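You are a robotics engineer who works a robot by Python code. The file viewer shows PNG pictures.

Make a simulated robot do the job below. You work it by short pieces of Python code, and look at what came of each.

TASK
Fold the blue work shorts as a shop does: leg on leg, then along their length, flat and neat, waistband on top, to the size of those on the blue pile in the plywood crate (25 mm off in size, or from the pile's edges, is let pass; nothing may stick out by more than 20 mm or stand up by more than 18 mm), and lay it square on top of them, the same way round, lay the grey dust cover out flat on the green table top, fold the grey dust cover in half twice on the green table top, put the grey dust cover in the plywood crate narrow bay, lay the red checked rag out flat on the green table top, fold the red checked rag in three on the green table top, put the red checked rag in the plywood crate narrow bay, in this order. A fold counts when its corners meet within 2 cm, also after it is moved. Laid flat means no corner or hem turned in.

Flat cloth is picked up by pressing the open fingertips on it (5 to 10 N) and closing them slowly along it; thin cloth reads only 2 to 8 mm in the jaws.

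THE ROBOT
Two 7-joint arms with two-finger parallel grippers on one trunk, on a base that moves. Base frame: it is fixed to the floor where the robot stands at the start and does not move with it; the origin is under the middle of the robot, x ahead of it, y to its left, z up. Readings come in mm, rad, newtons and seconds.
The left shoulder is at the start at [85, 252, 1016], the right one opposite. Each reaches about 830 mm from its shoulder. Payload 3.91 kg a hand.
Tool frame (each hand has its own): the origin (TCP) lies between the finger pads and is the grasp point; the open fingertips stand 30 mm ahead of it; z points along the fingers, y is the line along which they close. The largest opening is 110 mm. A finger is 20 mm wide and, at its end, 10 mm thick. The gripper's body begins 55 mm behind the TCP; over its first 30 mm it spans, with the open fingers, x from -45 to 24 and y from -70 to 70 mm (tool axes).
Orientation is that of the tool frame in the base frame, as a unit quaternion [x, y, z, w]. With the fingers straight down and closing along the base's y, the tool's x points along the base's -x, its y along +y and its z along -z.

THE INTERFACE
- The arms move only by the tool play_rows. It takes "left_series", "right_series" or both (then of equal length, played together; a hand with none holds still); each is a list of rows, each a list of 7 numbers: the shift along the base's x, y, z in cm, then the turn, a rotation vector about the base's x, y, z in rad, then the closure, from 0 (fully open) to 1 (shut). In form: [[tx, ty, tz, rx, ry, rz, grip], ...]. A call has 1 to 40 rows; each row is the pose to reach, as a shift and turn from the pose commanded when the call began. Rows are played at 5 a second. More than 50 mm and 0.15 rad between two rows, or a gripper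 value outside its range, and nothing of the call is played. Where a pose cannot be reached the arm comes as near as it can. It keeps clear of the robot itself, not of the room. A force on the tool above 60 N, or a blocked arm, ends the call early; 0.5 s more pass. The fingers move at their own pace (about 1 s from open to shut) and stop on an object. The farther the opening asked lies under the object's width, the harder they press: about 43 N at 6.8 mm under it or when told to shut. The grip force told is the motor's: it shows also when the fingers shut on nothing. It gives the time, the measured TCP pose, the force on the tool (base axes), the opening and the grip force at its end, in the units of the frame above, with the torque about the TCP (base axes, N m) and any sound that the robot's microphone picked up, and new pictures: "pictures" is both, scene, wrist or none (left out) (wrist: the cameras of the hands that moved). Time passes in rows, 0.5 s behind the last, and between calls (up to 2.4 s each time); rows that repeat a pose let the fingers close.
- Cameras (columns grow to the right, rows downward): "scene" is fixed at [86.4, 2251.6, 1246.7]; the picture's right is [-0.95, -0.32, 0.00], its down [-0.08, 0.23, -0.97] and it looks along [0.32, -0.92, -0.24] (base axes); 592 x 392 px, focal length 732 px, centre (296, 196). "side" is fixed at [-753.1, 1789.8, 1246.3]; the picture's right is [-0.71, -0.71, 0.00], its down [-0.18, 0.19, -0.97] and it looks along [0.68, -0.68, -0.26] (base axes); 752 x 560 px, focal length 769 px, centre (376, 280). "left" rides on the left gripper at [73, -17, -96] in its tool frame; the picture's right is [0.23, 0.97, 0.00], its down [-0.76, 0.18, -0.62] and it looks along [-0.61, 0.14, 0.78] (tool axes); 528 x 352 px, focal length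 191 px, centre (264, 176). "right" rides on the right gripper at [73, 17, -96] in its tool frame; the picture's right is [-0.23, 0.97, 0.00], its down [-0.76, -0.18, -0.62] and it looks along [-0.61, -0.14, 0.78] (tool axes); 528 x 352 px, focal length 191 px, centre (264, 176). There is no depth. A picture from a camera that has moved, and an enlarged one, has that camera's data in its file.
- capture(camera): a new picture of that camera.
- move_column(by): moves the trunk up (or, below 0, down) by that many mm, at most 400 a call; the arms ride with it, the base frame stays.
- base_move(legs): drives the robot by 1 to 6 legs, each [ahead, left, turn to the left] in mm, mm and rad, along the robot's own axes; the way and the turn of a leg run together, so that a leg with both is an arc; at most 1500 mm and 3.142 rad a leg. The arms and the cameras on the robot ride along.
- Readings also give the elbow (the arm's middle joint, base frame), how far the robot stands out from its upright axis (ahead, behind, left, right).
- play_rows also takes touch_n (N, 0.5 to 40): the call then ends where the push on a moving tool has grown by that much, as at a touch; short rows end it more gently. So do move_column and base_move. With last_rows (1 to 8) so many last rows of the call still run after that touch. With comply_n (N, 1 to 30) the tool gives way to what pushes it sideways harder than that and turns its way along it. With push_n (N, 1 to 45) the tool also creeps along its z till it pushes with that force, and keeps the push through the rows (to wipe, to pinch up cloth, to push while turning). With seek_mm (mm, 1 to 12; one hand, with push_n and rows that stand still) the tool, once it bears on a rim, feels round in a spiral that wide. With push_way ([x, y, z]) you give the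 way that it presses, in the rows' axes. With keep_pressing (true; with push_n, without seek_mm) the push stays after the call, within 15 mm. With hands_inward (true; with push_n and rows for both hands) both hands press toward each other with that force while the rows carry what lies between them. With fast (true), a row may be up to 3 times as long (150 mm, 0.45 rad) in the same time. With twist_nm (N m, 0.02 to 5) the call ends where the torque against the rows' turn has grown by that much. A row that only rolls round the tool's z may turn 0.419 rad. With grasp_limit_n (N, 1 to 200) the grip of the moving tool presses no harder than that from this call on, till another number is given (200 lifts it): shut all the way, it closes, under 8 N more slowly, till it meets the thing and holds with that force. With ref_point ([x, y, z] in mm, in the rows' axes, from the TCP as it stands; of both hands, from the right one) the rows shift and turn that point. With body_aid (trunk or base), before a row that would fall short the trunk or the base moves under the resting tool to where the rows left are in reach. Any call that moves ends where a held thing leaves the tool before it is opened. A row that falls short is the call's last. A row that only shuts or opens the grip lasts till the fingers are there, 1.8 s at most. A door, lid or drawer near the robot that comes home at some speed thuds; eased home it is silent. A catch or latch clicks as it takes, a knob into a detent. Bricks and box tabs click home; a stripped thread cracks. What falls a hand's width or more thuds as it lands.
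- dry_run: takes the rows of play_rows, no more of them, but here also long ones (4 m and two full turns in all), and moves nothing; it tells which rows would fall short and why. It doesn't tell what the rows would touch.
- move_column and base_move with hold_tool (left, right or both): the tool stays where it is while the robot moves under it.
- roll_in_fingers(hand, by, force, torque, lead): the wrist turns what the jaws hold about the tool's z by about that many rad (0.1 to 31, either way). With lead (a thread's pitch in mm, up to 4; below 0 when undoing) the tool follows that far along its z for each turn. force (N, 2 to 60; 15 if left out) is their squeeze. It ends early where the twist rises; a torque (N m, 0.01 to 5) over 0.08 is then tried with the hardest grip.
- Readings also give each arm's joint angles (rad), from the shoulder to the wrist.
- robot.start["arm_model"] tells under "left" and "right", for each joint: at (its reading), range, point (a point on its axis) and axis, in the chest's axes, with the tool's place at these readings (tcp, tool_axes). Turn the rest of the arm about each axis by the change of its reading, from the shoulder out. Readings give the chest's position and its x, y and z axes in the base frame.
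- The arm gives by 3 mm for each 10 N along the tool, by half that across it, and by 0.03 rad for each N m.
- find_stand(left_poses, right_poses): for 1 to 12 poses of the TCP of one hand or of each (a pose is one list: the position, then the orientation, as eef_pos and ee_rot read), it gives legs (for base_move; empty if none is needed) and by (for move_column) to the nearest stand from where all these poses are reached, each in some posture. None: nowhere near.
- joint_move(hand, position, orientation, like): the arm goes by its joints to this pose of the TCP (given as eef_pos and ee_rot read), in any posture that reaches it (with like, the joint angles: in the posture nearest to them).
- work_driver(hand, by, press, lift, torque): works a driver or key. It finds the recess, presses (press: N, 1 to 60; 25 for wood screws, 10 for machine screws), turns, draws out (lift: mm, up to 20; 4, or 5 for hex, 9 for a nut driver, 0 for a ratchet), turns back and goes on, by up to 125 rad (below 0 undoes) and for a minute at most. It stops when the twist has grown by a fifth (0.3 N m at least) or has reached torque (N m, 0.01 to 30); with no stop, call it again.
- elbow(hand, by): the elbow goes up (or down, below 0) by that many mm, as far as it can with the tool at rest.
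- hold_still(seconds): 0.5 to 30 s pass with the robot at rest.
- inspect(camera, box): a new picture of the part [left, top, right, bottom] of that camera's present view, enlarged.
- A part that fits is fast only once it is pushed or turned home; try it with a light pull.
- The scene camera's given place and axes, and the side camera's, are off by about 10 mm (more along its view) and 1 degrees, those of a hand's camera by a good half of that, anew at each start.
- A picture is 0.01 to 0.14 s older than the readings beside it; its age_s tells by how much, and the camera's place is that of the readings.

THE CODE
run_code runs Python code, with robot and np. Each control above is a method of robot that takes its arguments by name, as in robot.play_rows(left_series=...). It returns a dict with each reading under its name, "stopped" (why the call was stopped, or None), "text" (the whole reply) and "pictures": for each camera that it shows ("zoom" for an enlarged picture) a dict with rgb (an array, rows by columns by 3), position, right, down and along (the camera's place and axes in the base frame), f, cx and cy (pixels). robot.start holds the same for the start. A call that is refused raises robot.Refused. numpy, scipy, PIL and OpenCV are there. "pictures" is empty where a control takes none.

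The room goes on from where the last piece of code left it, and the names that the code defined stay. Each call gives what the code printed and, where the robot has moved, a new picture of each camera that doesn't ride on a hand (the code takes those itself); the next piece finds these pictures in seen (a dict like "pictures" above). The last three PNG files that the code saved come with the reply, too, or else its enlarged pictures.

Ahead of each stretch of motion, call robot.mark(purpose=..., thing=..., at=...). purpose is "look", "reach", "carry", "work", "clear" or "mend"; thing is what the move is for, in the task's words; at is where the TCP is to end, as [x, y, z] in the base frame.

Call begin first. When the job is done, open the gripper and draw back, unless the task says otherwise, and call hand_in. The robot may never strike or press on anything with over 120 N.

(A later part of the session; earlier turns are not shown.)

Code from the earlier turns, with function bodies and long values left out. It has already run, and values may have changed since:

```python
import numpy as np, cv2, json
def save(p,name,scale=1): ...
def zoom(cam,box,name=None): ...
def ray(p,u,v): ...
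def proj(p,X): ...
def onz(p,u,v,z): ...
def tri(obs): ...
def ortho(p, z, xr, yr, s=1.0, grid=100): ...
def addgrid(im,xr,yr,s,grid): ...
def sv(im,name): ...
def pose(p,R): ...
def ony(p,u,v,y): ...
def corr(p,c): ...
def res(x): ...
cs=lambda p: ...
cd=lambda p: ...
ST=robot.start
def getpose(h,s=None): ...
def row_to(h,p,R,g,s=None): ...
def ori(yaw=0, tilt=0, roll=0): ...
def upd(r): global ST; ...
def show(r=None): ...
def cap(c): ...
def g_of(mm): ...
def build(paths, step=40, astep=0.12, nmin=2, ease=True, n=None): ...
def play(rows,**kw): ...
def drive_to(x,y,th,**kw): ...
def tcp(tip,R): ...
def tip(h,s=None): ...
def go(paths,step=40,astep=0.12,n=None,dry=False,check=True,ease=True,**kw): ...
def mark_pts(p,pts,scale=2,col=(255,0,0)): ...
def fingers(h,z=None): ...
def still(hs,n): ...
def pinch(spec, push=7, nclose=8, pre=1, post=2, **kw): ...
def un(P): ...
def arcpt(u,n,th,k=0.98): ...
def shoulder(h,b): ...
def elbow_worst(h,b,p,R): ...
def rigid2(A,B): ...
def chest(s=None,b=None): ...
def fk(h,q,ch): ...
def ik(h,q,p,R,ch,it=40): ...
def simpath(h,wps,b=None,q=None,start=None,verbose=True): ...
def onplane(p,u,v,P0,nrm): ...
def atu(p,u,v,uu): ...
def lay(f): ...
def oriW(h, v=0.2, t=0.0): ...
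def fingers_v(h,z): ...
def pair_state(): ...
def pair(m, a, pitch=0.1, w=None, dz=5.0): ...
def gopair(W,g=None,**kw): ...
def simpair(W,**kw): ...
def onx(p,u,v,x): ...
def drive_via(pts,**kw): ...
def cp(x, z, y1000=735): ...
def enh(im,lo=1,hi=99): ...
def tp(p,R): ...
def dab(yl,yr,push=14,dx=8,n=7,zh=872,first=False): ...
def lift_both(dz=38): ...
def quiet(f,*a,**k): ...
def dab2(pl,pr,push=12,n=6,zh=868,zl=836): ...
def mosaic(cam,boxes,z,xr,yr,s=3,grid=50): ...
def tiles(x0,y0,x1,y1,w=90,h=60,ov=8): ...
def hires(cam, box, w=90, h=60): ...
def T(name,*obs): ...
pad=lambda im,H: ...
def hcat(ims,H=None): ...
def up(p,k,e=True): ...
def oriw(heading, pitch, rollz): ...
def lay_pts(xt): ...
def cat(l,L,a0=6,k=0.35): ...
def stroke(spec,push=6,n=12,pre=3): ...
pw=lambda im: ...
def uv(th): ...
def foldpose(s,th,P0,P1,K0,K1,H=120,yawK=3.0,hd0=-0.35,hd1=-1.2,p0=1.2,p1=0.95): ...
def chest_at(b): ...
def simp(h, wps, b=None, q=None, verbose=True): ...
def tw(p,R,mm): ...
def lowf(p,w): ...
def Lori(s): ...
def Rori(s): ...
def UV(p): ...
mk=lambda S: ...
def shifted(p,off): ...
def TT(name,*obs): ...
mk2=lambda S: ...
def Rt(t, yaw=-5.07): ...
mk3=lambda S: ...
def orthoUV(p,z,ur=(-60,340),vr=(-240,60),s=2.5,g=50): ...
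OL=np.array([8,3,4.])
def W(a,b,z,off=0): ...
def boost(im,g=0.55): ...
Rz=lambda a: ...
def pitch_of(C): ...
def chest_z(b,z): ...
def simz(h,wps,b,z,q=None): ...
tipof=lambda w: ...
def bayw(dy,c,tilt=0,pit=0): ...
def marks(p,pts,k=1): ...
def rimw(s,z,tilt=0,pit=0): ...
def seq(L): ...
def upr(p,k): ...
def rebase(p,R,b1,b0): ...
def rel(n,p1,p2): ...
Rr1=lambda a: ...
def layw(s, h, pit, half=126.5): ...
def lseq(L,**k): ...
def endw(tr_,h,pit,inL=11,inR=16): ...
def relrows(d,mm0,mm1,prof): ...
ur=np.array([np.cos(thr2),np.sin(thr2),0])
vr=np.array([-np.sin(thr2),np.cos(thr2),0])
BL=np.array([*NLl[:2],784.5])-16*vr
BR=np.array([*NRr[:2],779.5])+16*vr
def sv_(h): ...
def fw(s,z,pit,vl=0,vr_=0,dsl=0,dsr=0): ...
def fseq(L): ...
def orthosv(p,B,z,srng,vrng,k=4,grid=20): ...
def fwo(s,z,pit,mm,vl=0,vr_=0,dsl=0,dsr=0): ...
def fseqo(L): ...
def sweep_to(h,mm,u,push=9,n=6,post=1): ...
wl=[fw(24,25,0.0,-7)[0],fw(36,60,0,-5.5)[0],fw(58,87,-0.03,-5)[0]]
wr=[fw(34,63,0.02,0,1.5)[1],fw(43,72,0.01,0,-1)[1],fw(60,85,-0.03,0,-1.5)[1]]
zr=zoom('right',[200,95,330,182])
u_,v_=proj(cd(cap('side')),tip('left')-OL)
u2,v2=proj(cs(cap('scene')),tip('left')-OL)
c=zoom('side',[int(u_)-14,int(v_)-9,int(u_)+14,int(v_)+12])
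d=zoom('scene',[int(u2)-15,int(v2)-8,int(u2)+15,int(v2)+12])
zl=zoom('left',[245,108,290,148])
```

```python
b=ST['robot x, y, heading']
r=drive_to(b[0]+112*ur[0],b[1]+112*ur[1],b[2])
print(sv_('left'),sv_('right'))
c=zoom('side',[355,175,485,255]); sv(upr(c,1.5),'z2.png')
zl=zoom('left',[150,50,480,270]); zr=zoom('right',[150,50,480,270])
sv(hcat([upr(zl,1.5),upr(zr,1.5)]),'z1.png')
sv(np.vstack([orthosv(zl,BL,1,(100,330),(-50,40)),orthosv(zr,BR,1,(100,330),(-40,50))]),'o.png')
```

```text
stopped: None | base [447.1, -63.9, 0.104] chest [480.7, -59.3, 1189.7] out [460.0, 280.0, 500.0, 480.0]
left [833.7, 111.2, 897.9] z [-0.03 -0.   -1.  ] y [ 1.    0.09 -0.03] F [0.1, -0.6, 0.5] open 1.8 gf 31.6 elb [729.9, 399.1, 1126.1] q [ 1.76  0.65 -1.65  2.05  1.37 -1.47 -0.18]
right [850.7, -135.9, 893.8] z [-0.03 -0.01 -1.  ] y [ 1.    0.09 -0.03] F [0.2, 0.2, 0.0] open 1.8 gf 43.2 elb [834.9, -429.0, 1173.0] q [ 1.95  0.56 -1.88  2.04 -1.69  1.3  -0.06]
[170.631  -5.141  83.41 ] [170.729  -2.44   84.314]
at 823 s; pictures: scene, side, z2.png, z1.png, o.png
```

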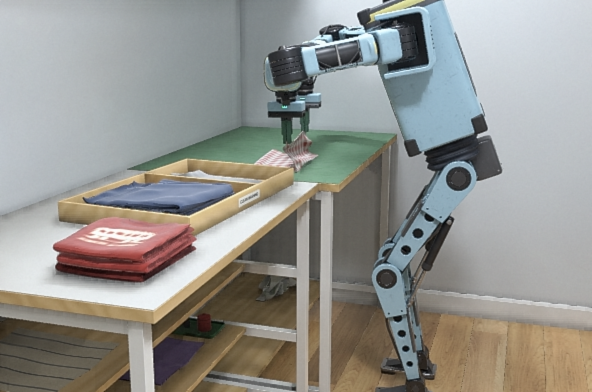

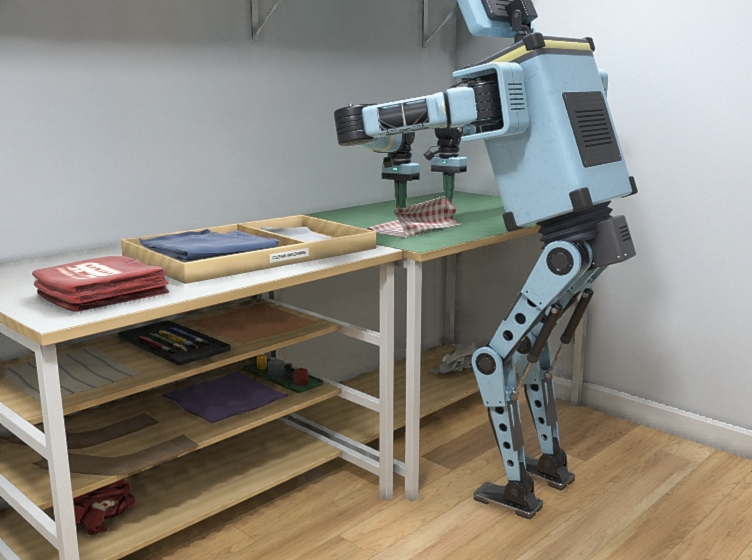

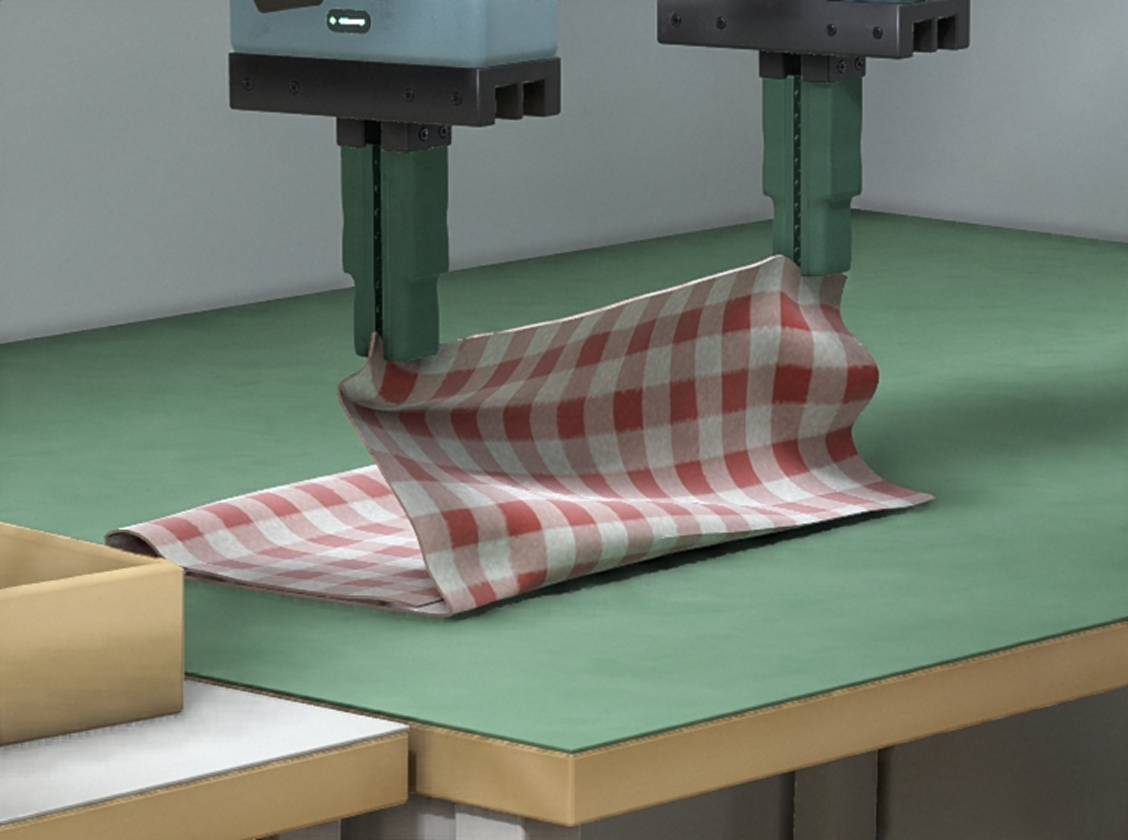

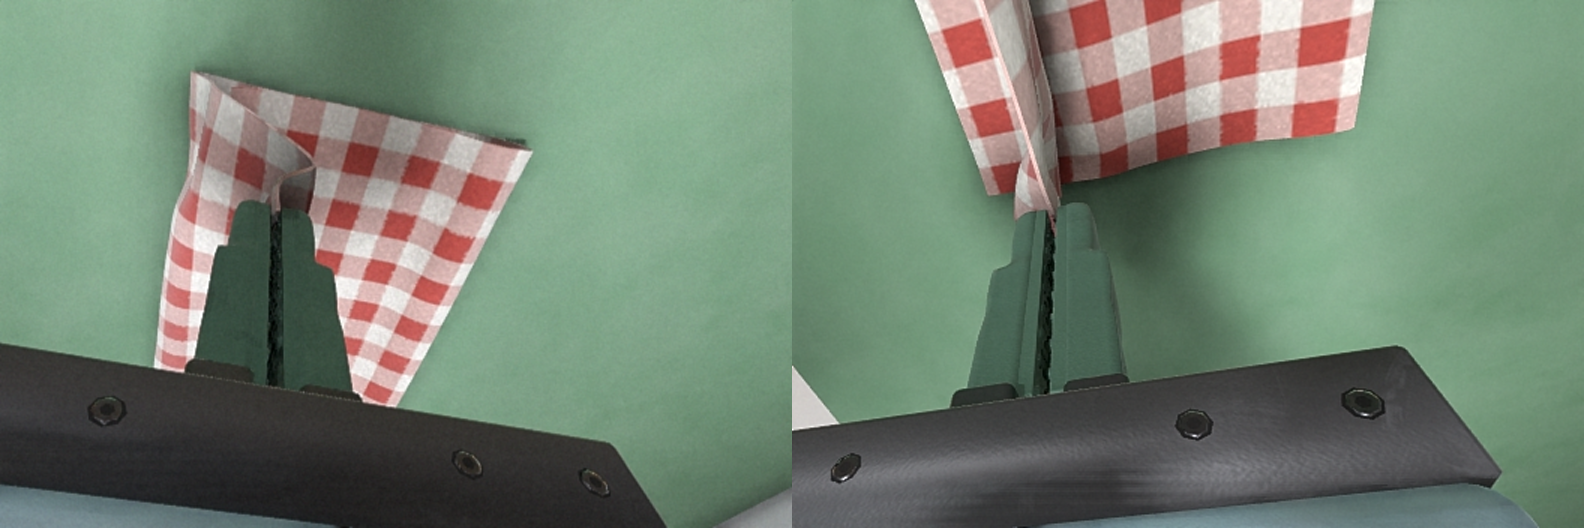

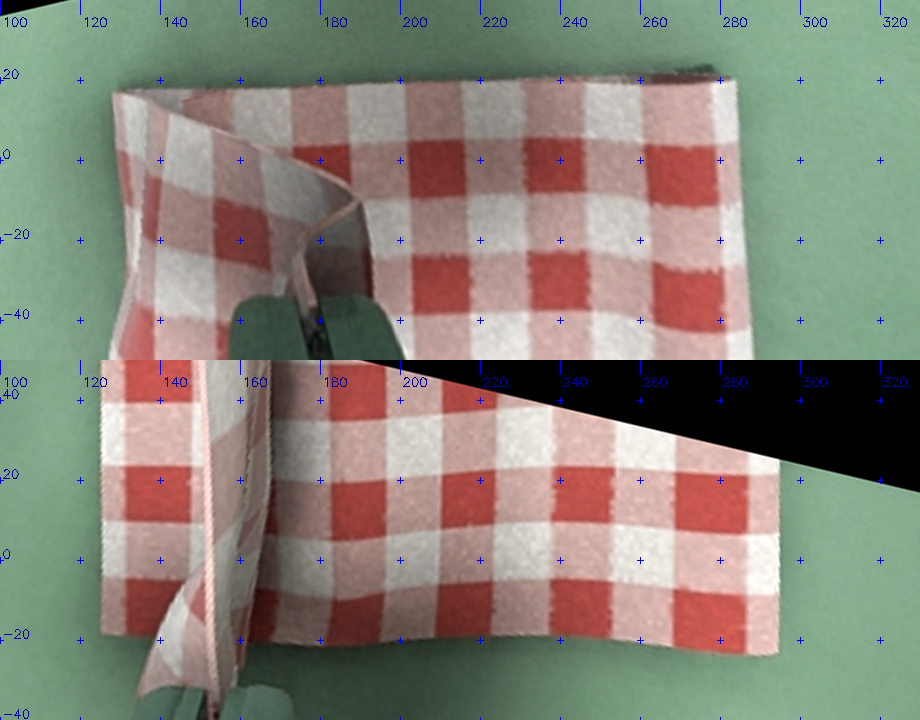

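```python
r=go(fseq([(205,72,-0.14,-4,-2.3,-3,0),(240,52,-0.27,-3,-2,-7,0),(270,36,-0.38,-2,-2,-11,0)]),step=16)
print(sv_('left'),sv_('right'))
c=zoom('side',[355,185,475,255]); sv(upr(c,1.5),'z2.png')
zl=zoom('left',[70,20,370,220]); zr=zoom('right',[70,20,370,220])
sv(hcat([upr(zl,1.5),upr(zr,1.5)]),'z1.png')
d=zoom('scene',[240,135,330,180]); sv(upr(d,1.7),'z3.png')
```

```text
stopped: None | base [447.5, -63.8, 0.104] chest [480.1, -59.4, 1189.7] out [640.0, 280.0, 420.0, 400.0]
left [931.2, 122.4, 848.7] z [-0.36 -0.04 -0.93] y [ 0.93  0.08 -0.37] F [-0.1, -1.4, 1.0] open 1.8 gf 31.1 elb [769.0, 321.0, 1095.0] q [ 1.68  0.39 -1.6   1.25  1.66 -1.61 -0.72]
right [959.1, -125.3, 843.3] z [-0.37 -0.04 -0.93] y [ 0.93  0.08 -0.37] F [-0.3, 0.8, 0.2] open 1.8 gf 43.3 elb [849.9, -349.1, 1120.0] q [ 1.78  0.31 -1.81  1.2  -1.32  1.48 -0.7 ]
[258.53   -2.826  36.282] [269.524  -1.524  35.897]
at 826 s; pictures: scene, side, z2.png, z1.png, z3.png
```

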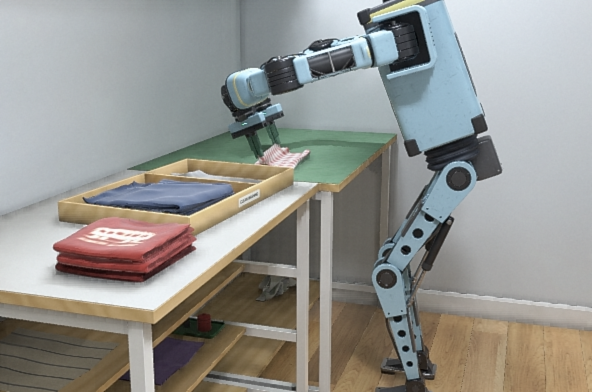

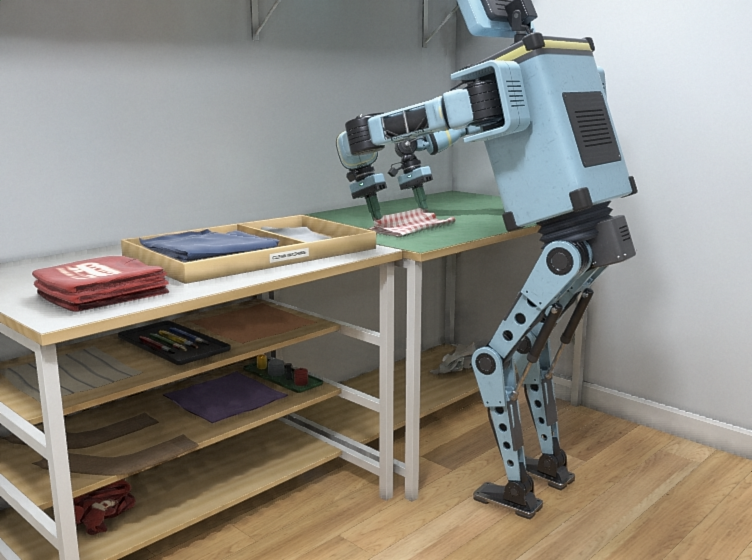

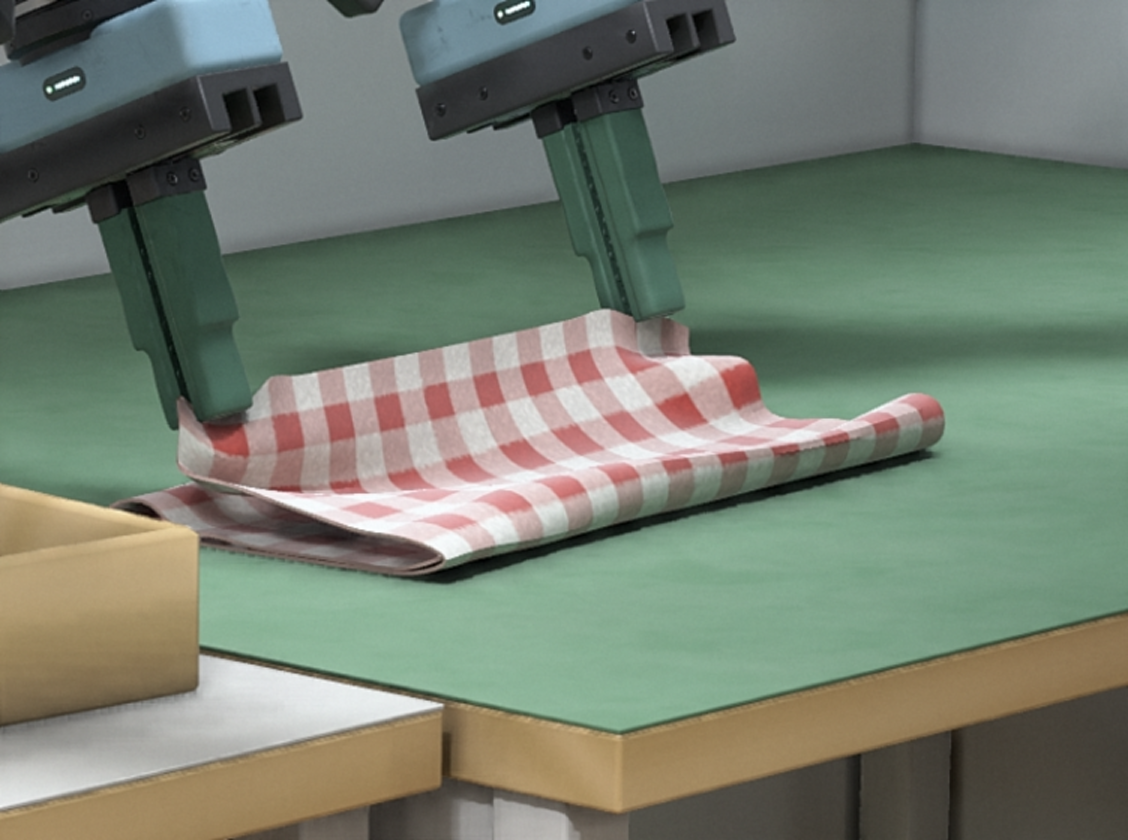

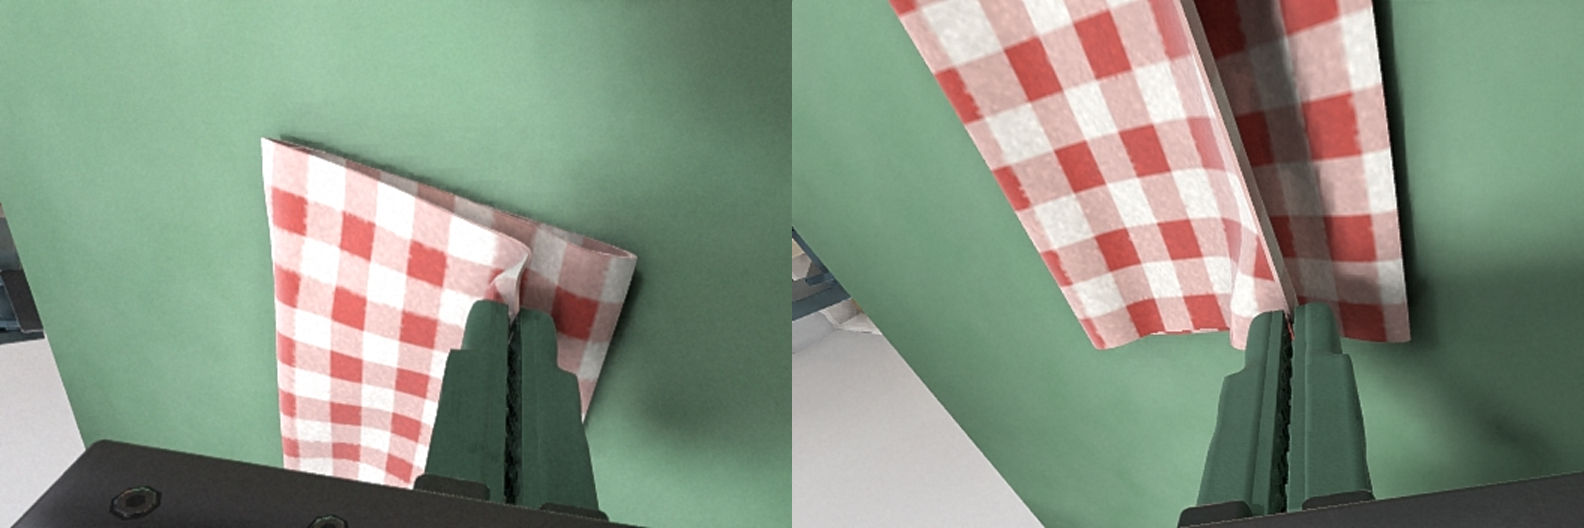

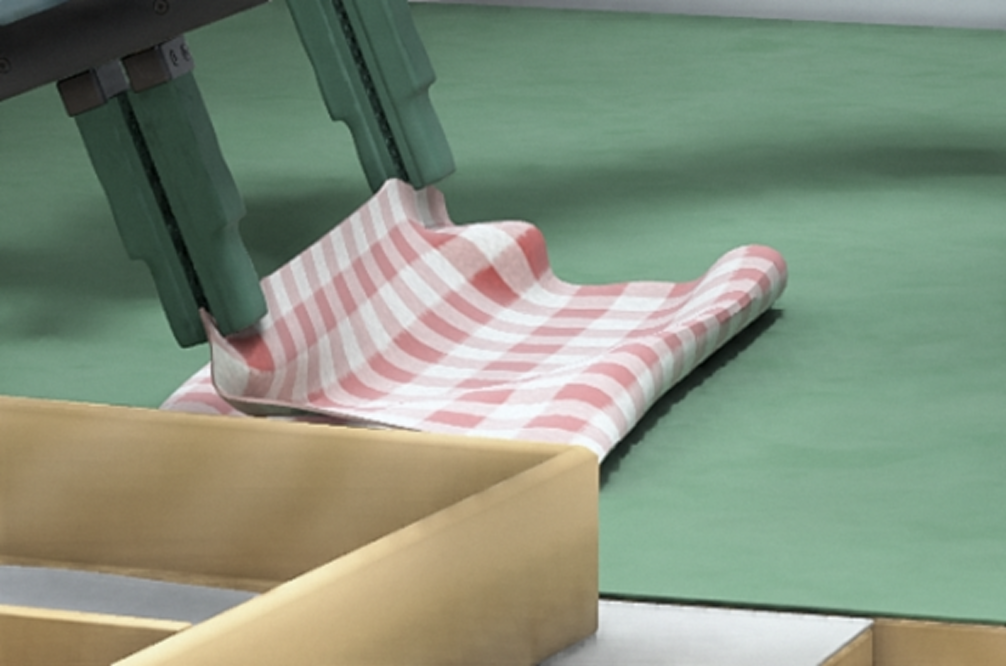

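```python
sv(np.vstack([orthosv(zl,BL,12,(100,330),(-50,40)),orthosv(zr,BR,12,(100,330),(-40,50))]),'o.png')
```

```text
at 826 s; pictures: o.png
```

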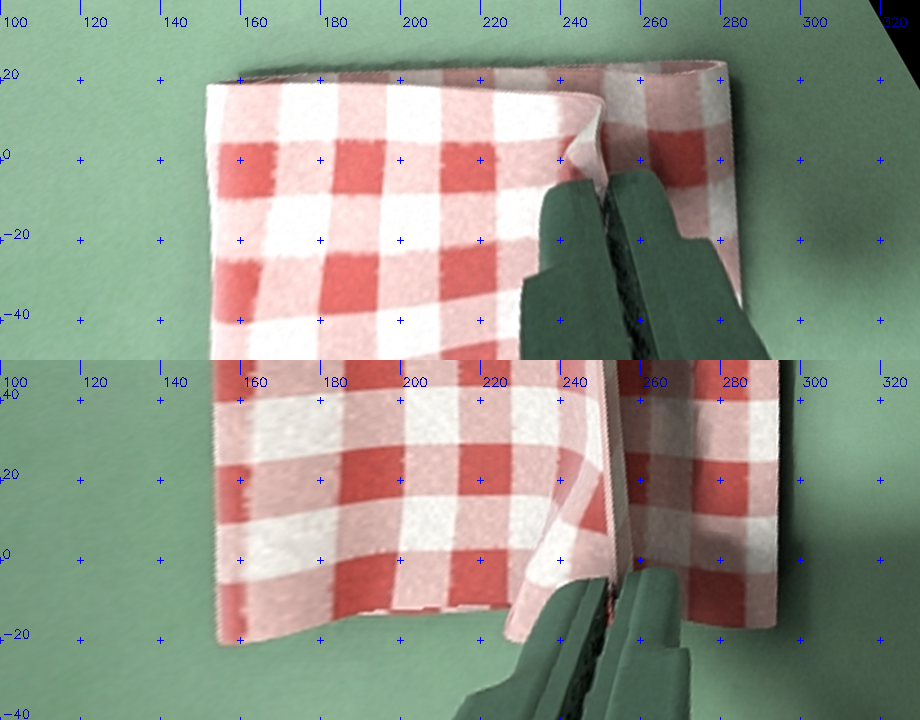

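```python
wl=[fw(263,30,-0.44,-3)[0],fw(266,25,-0.5,-3)[0]]
wr=[fw(281,30,-0.44,0,-1.5)[1],fw(290,24,-0.5,0,-1.5)[1]]
r=go({'left':wl,'right':wr},step=10,astep=0.05)
print(sv_('left'),sv_('right'))
c=zoom('side',[355,185,475,255]); sv(upr(c,1.5),'z2.png')
zl=zoom('left',[100,50,370,220]); zr=zoom('right',[100,50,370,220])
sv(hcat([upr(zl,1.5),upr(zr,1.5)]),'z1.png')
sv(np.vstack([orthosv(zl,BL,12,(100,330),(-50,40)),orthosv(zr,BR,12,(100,330),(-40,50))]),'o.png')
```

```text
stopped: None | base [447.4, -63.8, 0.104] chest [479.9, -59.3, 1189.7] out [680.0, 280.0, 380.0, 350.0]
left [941.5, 123.3, 836.0] z [-0.48 -0.04 -0.88] y [ 0.87  0.08 -0.48] F [-0.5, -2.4, 1.1] open 1.8 gf 31.3 elb [777.8, 287.0, 1084.1] q [ 1.65  0.28 -1.6   1.    1.71 -1.7  -0.85]
right [982.1, -123.6, 830.5] z [-0.48 -0.04 -0.88] y [ 0.87  0.08 -0.48] F [-0.4, 1.1, 0.5] open 1.8 gf 42.9 elb [848.0, -299.9, 1099.9] q [ 1.72  0.16 -1.79  0.83 -1.25  1.62 -0.92]
[265.458  -2.609  25.177] [289.204  -1.854  24.681]
at 827 s; pictures: scene, side, z2.png, z1.png, o.png
```

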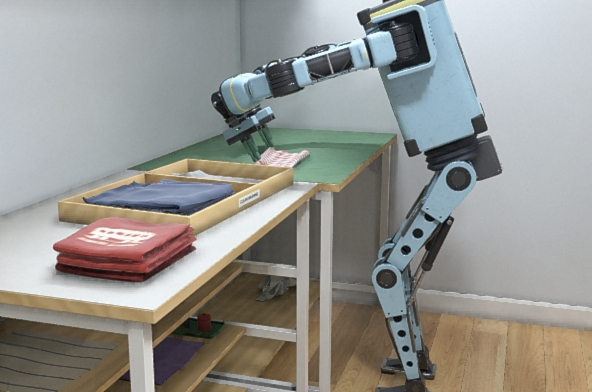

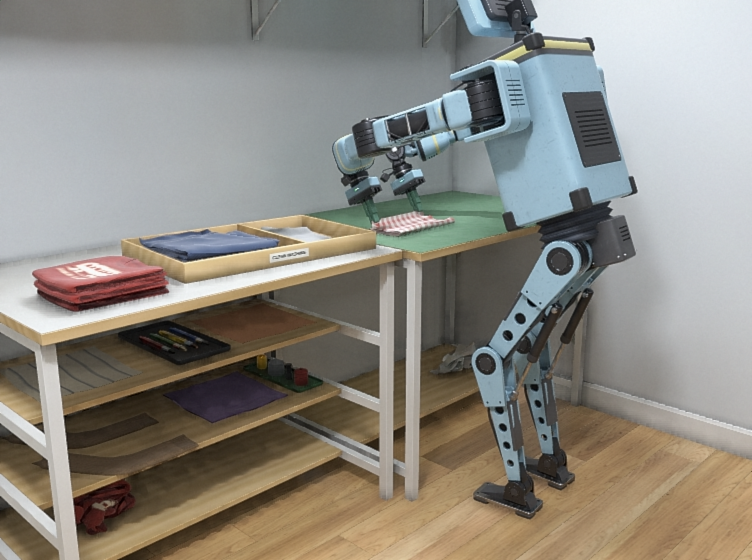

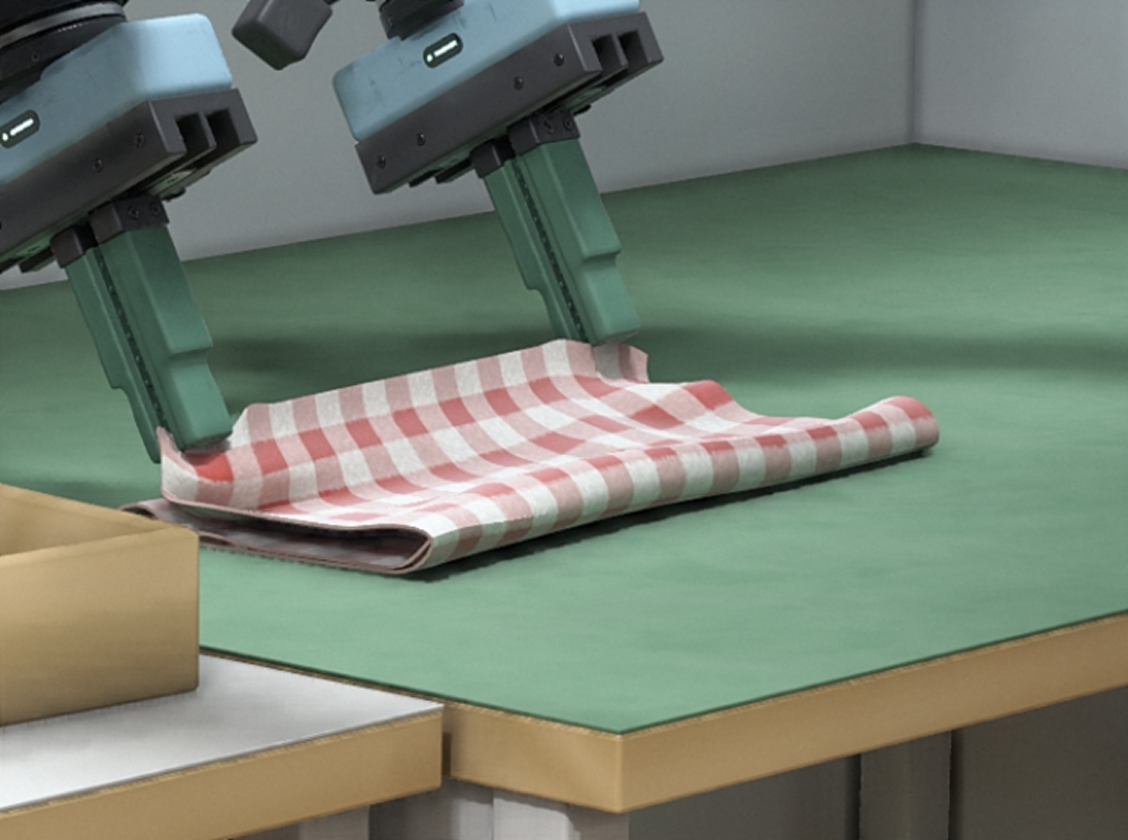

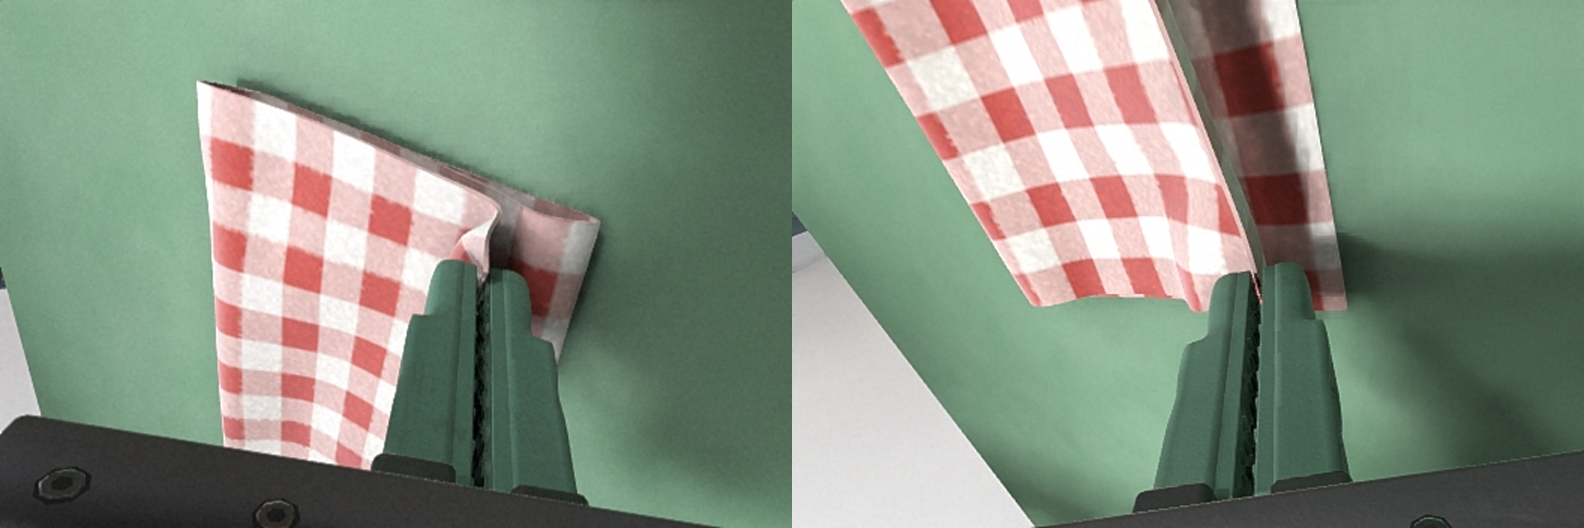

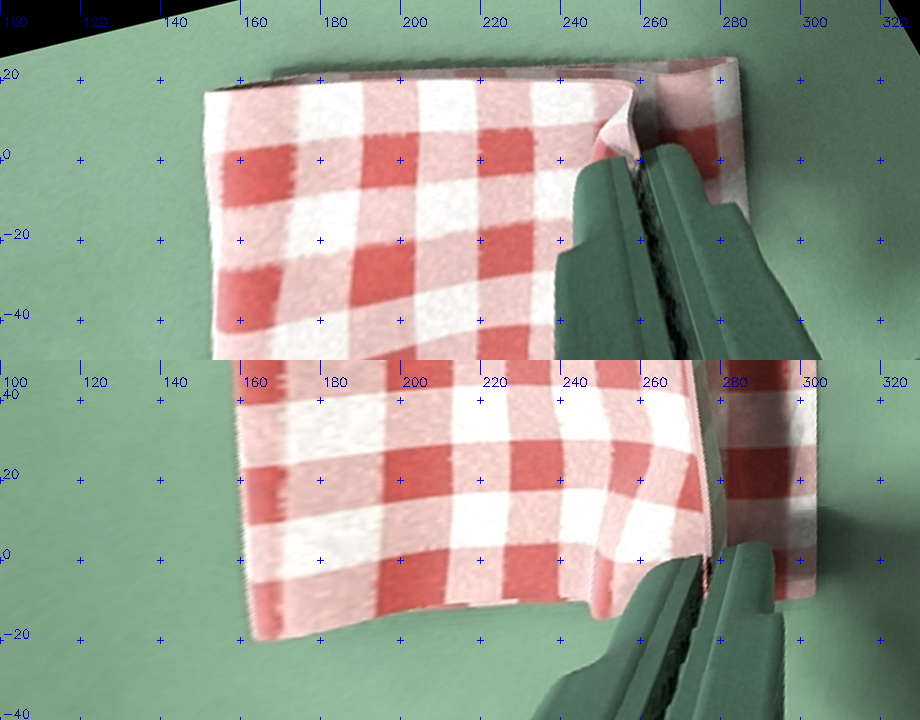

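```python
wl=[fwo(266,27,-0.5,8,-4)[0],fwo(269,29,-0.42,16,-4)[0],fwo(277,28,-0.22,26,-3)[0],fwo(285,28,-0.05,30,-3)[0]]
wr=[fwo(290,26,-0.5,8,0,-1)[1],fwo(293,29,-0.42,16,0,-1)[1],fwo(300,28,-0.22,26,0,0)[1],fwo(307,28,-0.05,30,0,0)[1]]
robot.mark(purpose='clear',thing='red checked rag',at=[float(x) for x in wl[-1][0]])
r=go({'left':wl,'right':wr},n=10,ease=False)
print(sv_('left'),sv_('right'))
c=zoom('side',[350,185,470,255]); sv(upr(c,1.5),'z2.png')
zl=zoom('left',[70,50,370,220]); zr=zoom('right',[70,50,370,220])
sv(hcat([upr(zl,1.5),upr(zr,1.5)]),'z1.png')
sv(np.vstack([orthosv(zl,BL,12,(100,330),(-50,40)),orthosv(zr,BR,12,(100,330),(-40,50))]),'o.png')
```

```text
stopped: None | base [447.4, -63.8, 0.104] chest [480.0, -59.3, 1189.7] out [600.0, 280.0, 450.0, 420.0]
left [948.8, 124.2, 843.1] z [-0.06 -0.01 -1.  ] y [ 0.99  0.09 -0.06] F [-0.2, -0.4, 0.3] open 31.0 gf 0.0 elb [758.1, 347.9, 1104.0] q [ 1.7   0.47 -1.66  1.48  1.41 -1.38 -0.56]
right [987.2, -121.5, 837.5] z [-0.05  0.   -1.  ] y [ 0.99  0.09 -0.05] F [0.1, 0.0, 0.1] open 29.9 gf 0.0 elb [850.0, -369.2, 1138.0] q [ 1.84  0.37 -1.88  1.38 -1.56  1.23 -0.54]
[285.498  -2.579  28.648] [307.348  -0.046  28.039]
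at 830 s; pictures: scene, side, z2.png, z1.png, o.png
```

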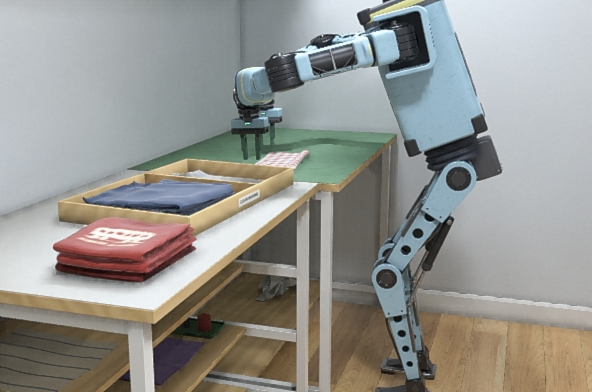

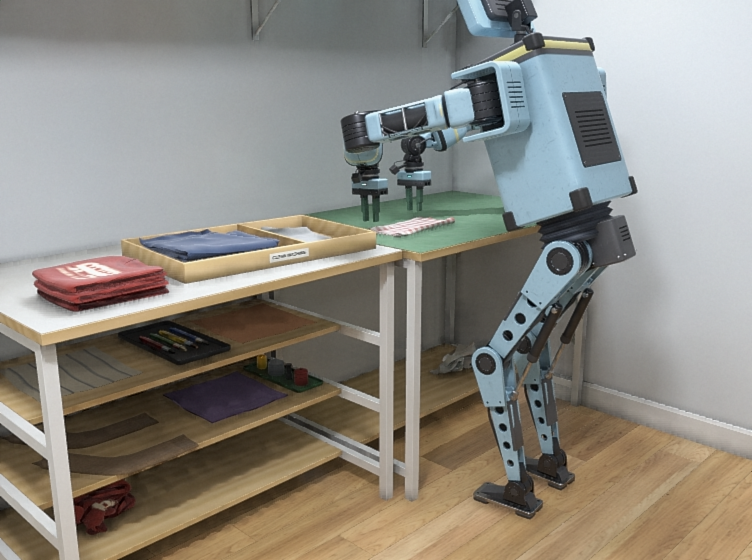

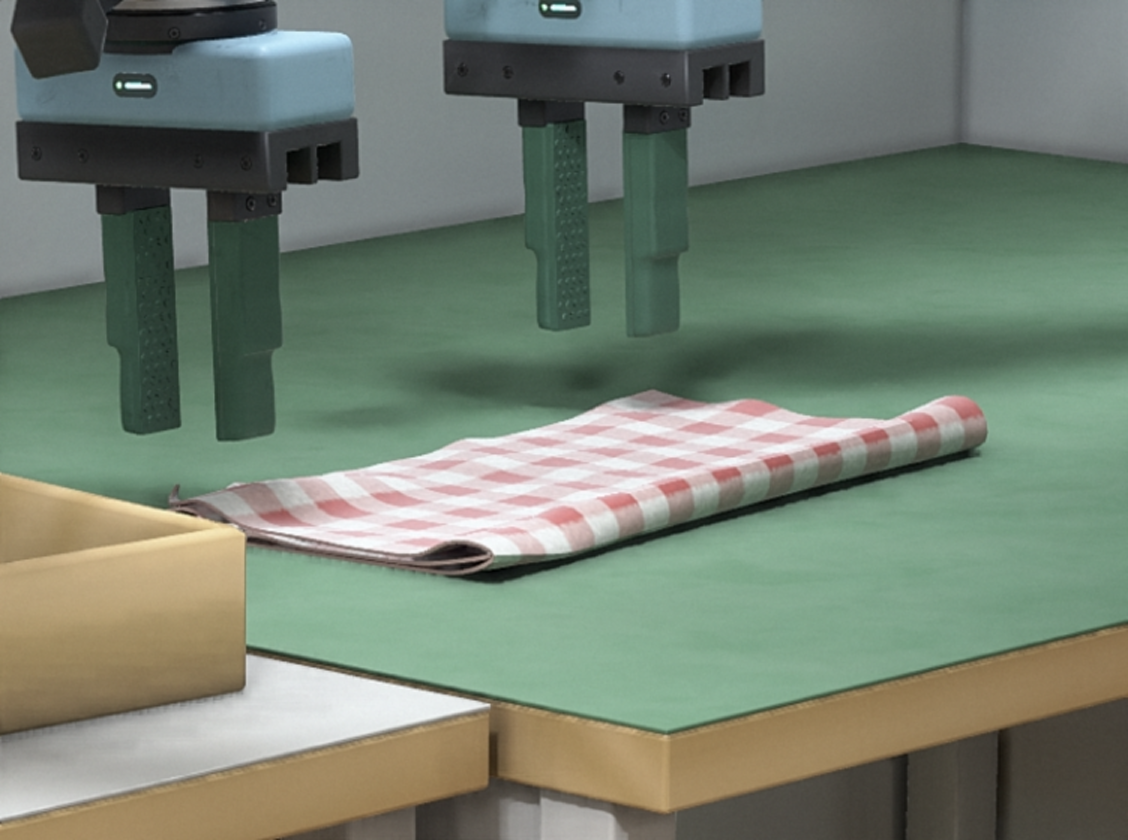

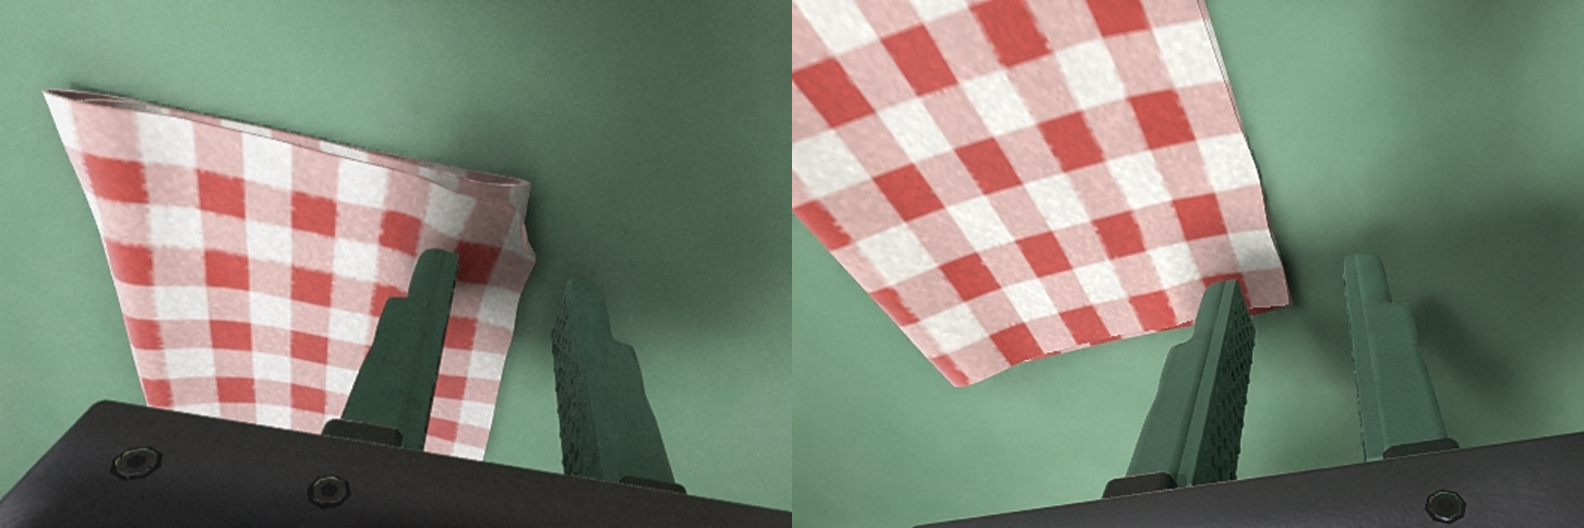

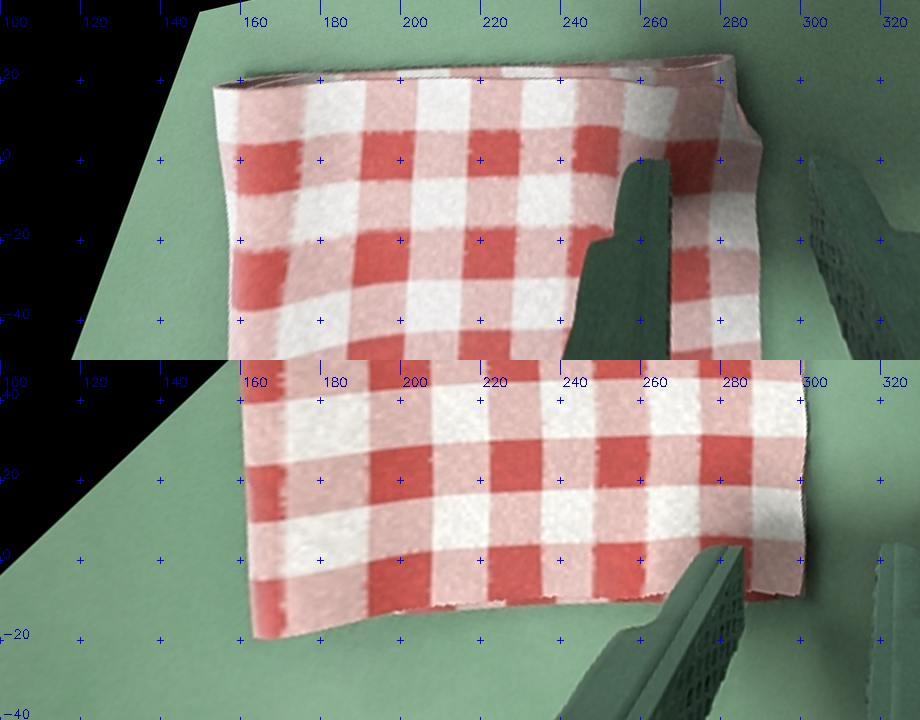

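```python
zl1=zoom('left',[225,100,295,160]); zl2=zoom('left',[78,70,148,117])
c=zoom('side',[385,225,411,243]); c2=zoom('side',[364,220,390,238])
sv(np.vstack([hcat([upr(zl1,1.5),upr(zl2,1.5)],H=600),np.pad(hcat([c['rgb'],c2['rgb']],H=600),((0,0),(0,80),(0,0)))]),'z1.png')
print(zl1['rgb'].shape,c['rgb'].shape)
```

```text
(352, 528, 3) (560, 752, 3)
at 830 s; pictures: z1.png
```

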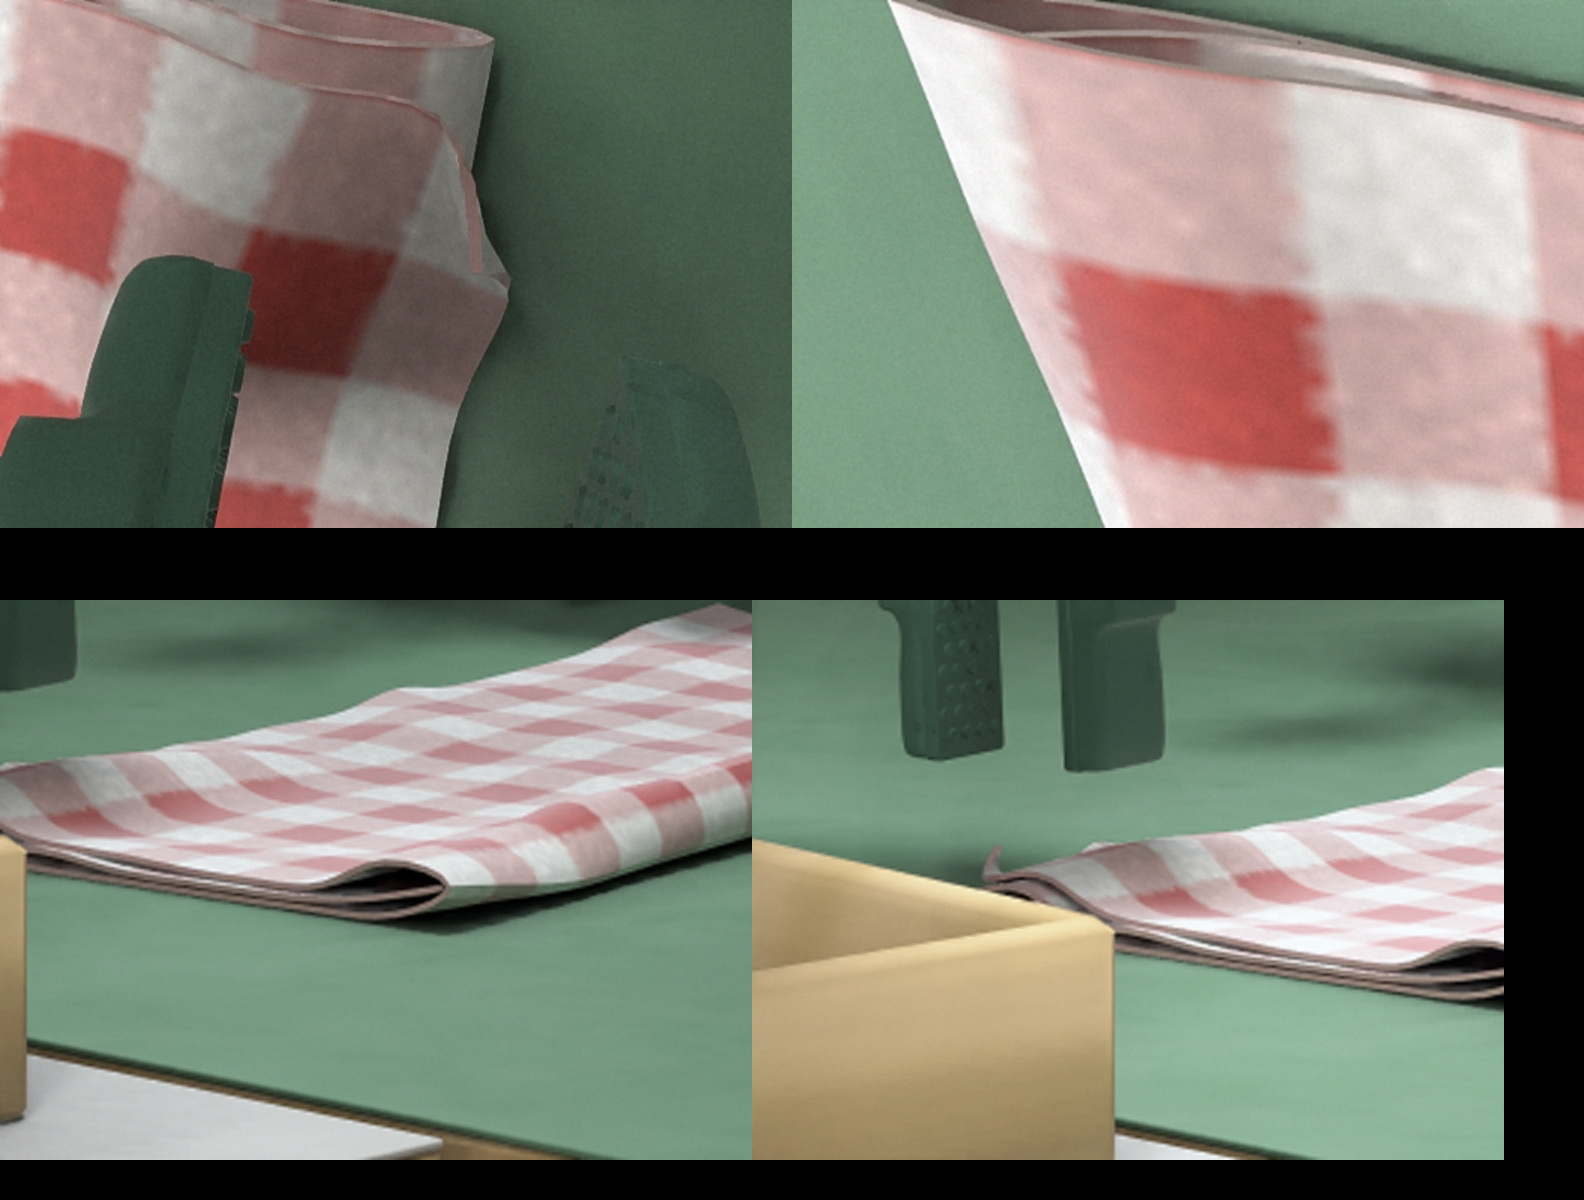

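```python
def svp(P,B=BL): d=np.array(P)-B; return np.array([d@ur,d@vr,d[2]]).round(1)
c2c=shifted(cd(c2),-OL)
print('near fingertip check',proj(c2c,tip('left')-15.5*ur+10*vr),proj(c2c,tip('left')+15.5*ur+10*vr))
for nm,a,b_ in (('tip',(476,272),(246,247)),('base',(440,122),(236,278)),('crease',(492,42),(232,284))):
    X=tri([(zl1,a[0]/1.5,a[1]/1.5),(c2c,*b_)]); print(nm,X, svp(X[0] if isinstance(X,tuple) else X))
d=zoom('scene',[243,152,273,172]); sv(upr(d,1.7),'z3.png')
```

```text
near fingertip check [310.95  166.888] [189.834 147.873]
tip (array([948.4, 132. , 794.9]), [0.6, 0.6]) [287.5   5.3  10.4]
base (array([940.9, 142.5, 791.1]), [0.3, 0.3]) [281.   16.4   6.6]
crease (array([941. , 147.9, 790.1]), [2.9, 2.9]) [281.6  21.8   5.6]
at 830 s; pictures: z3.png
```

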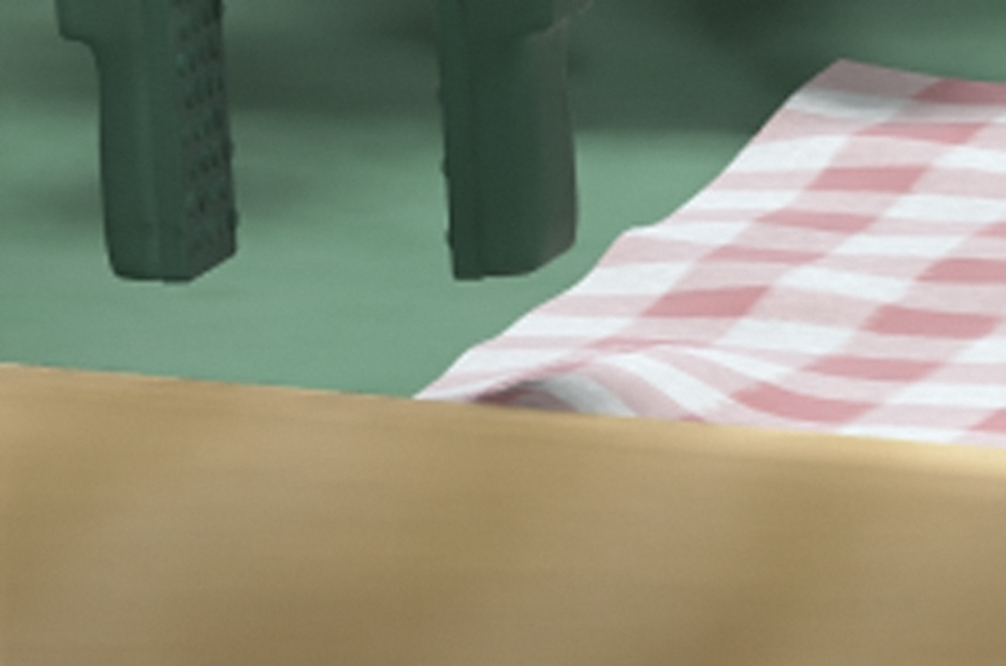

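```python
zl3=zoom('left',[252,102,282,146]); c3=zoom('side',[368,224,380,234])
print(zl3['f'],c3['f'])
a=zl3['rgb'][40:330,150:400]; sv(hcat([cv2.resize(boost(a,0.7),None,fx=3.2,fy=3.2,interpolation=cv2.INTER_CUBIC),cv2.resize(boost(c3['rgb'][200:380,270:500],0.8),None,fx=4.5,fy=4.5,interpolation=cv2.INTER_CUBIC)]),'z1.png')
```

```text
1524.7 12308.7
at 830 s; pictures: z1.png
```

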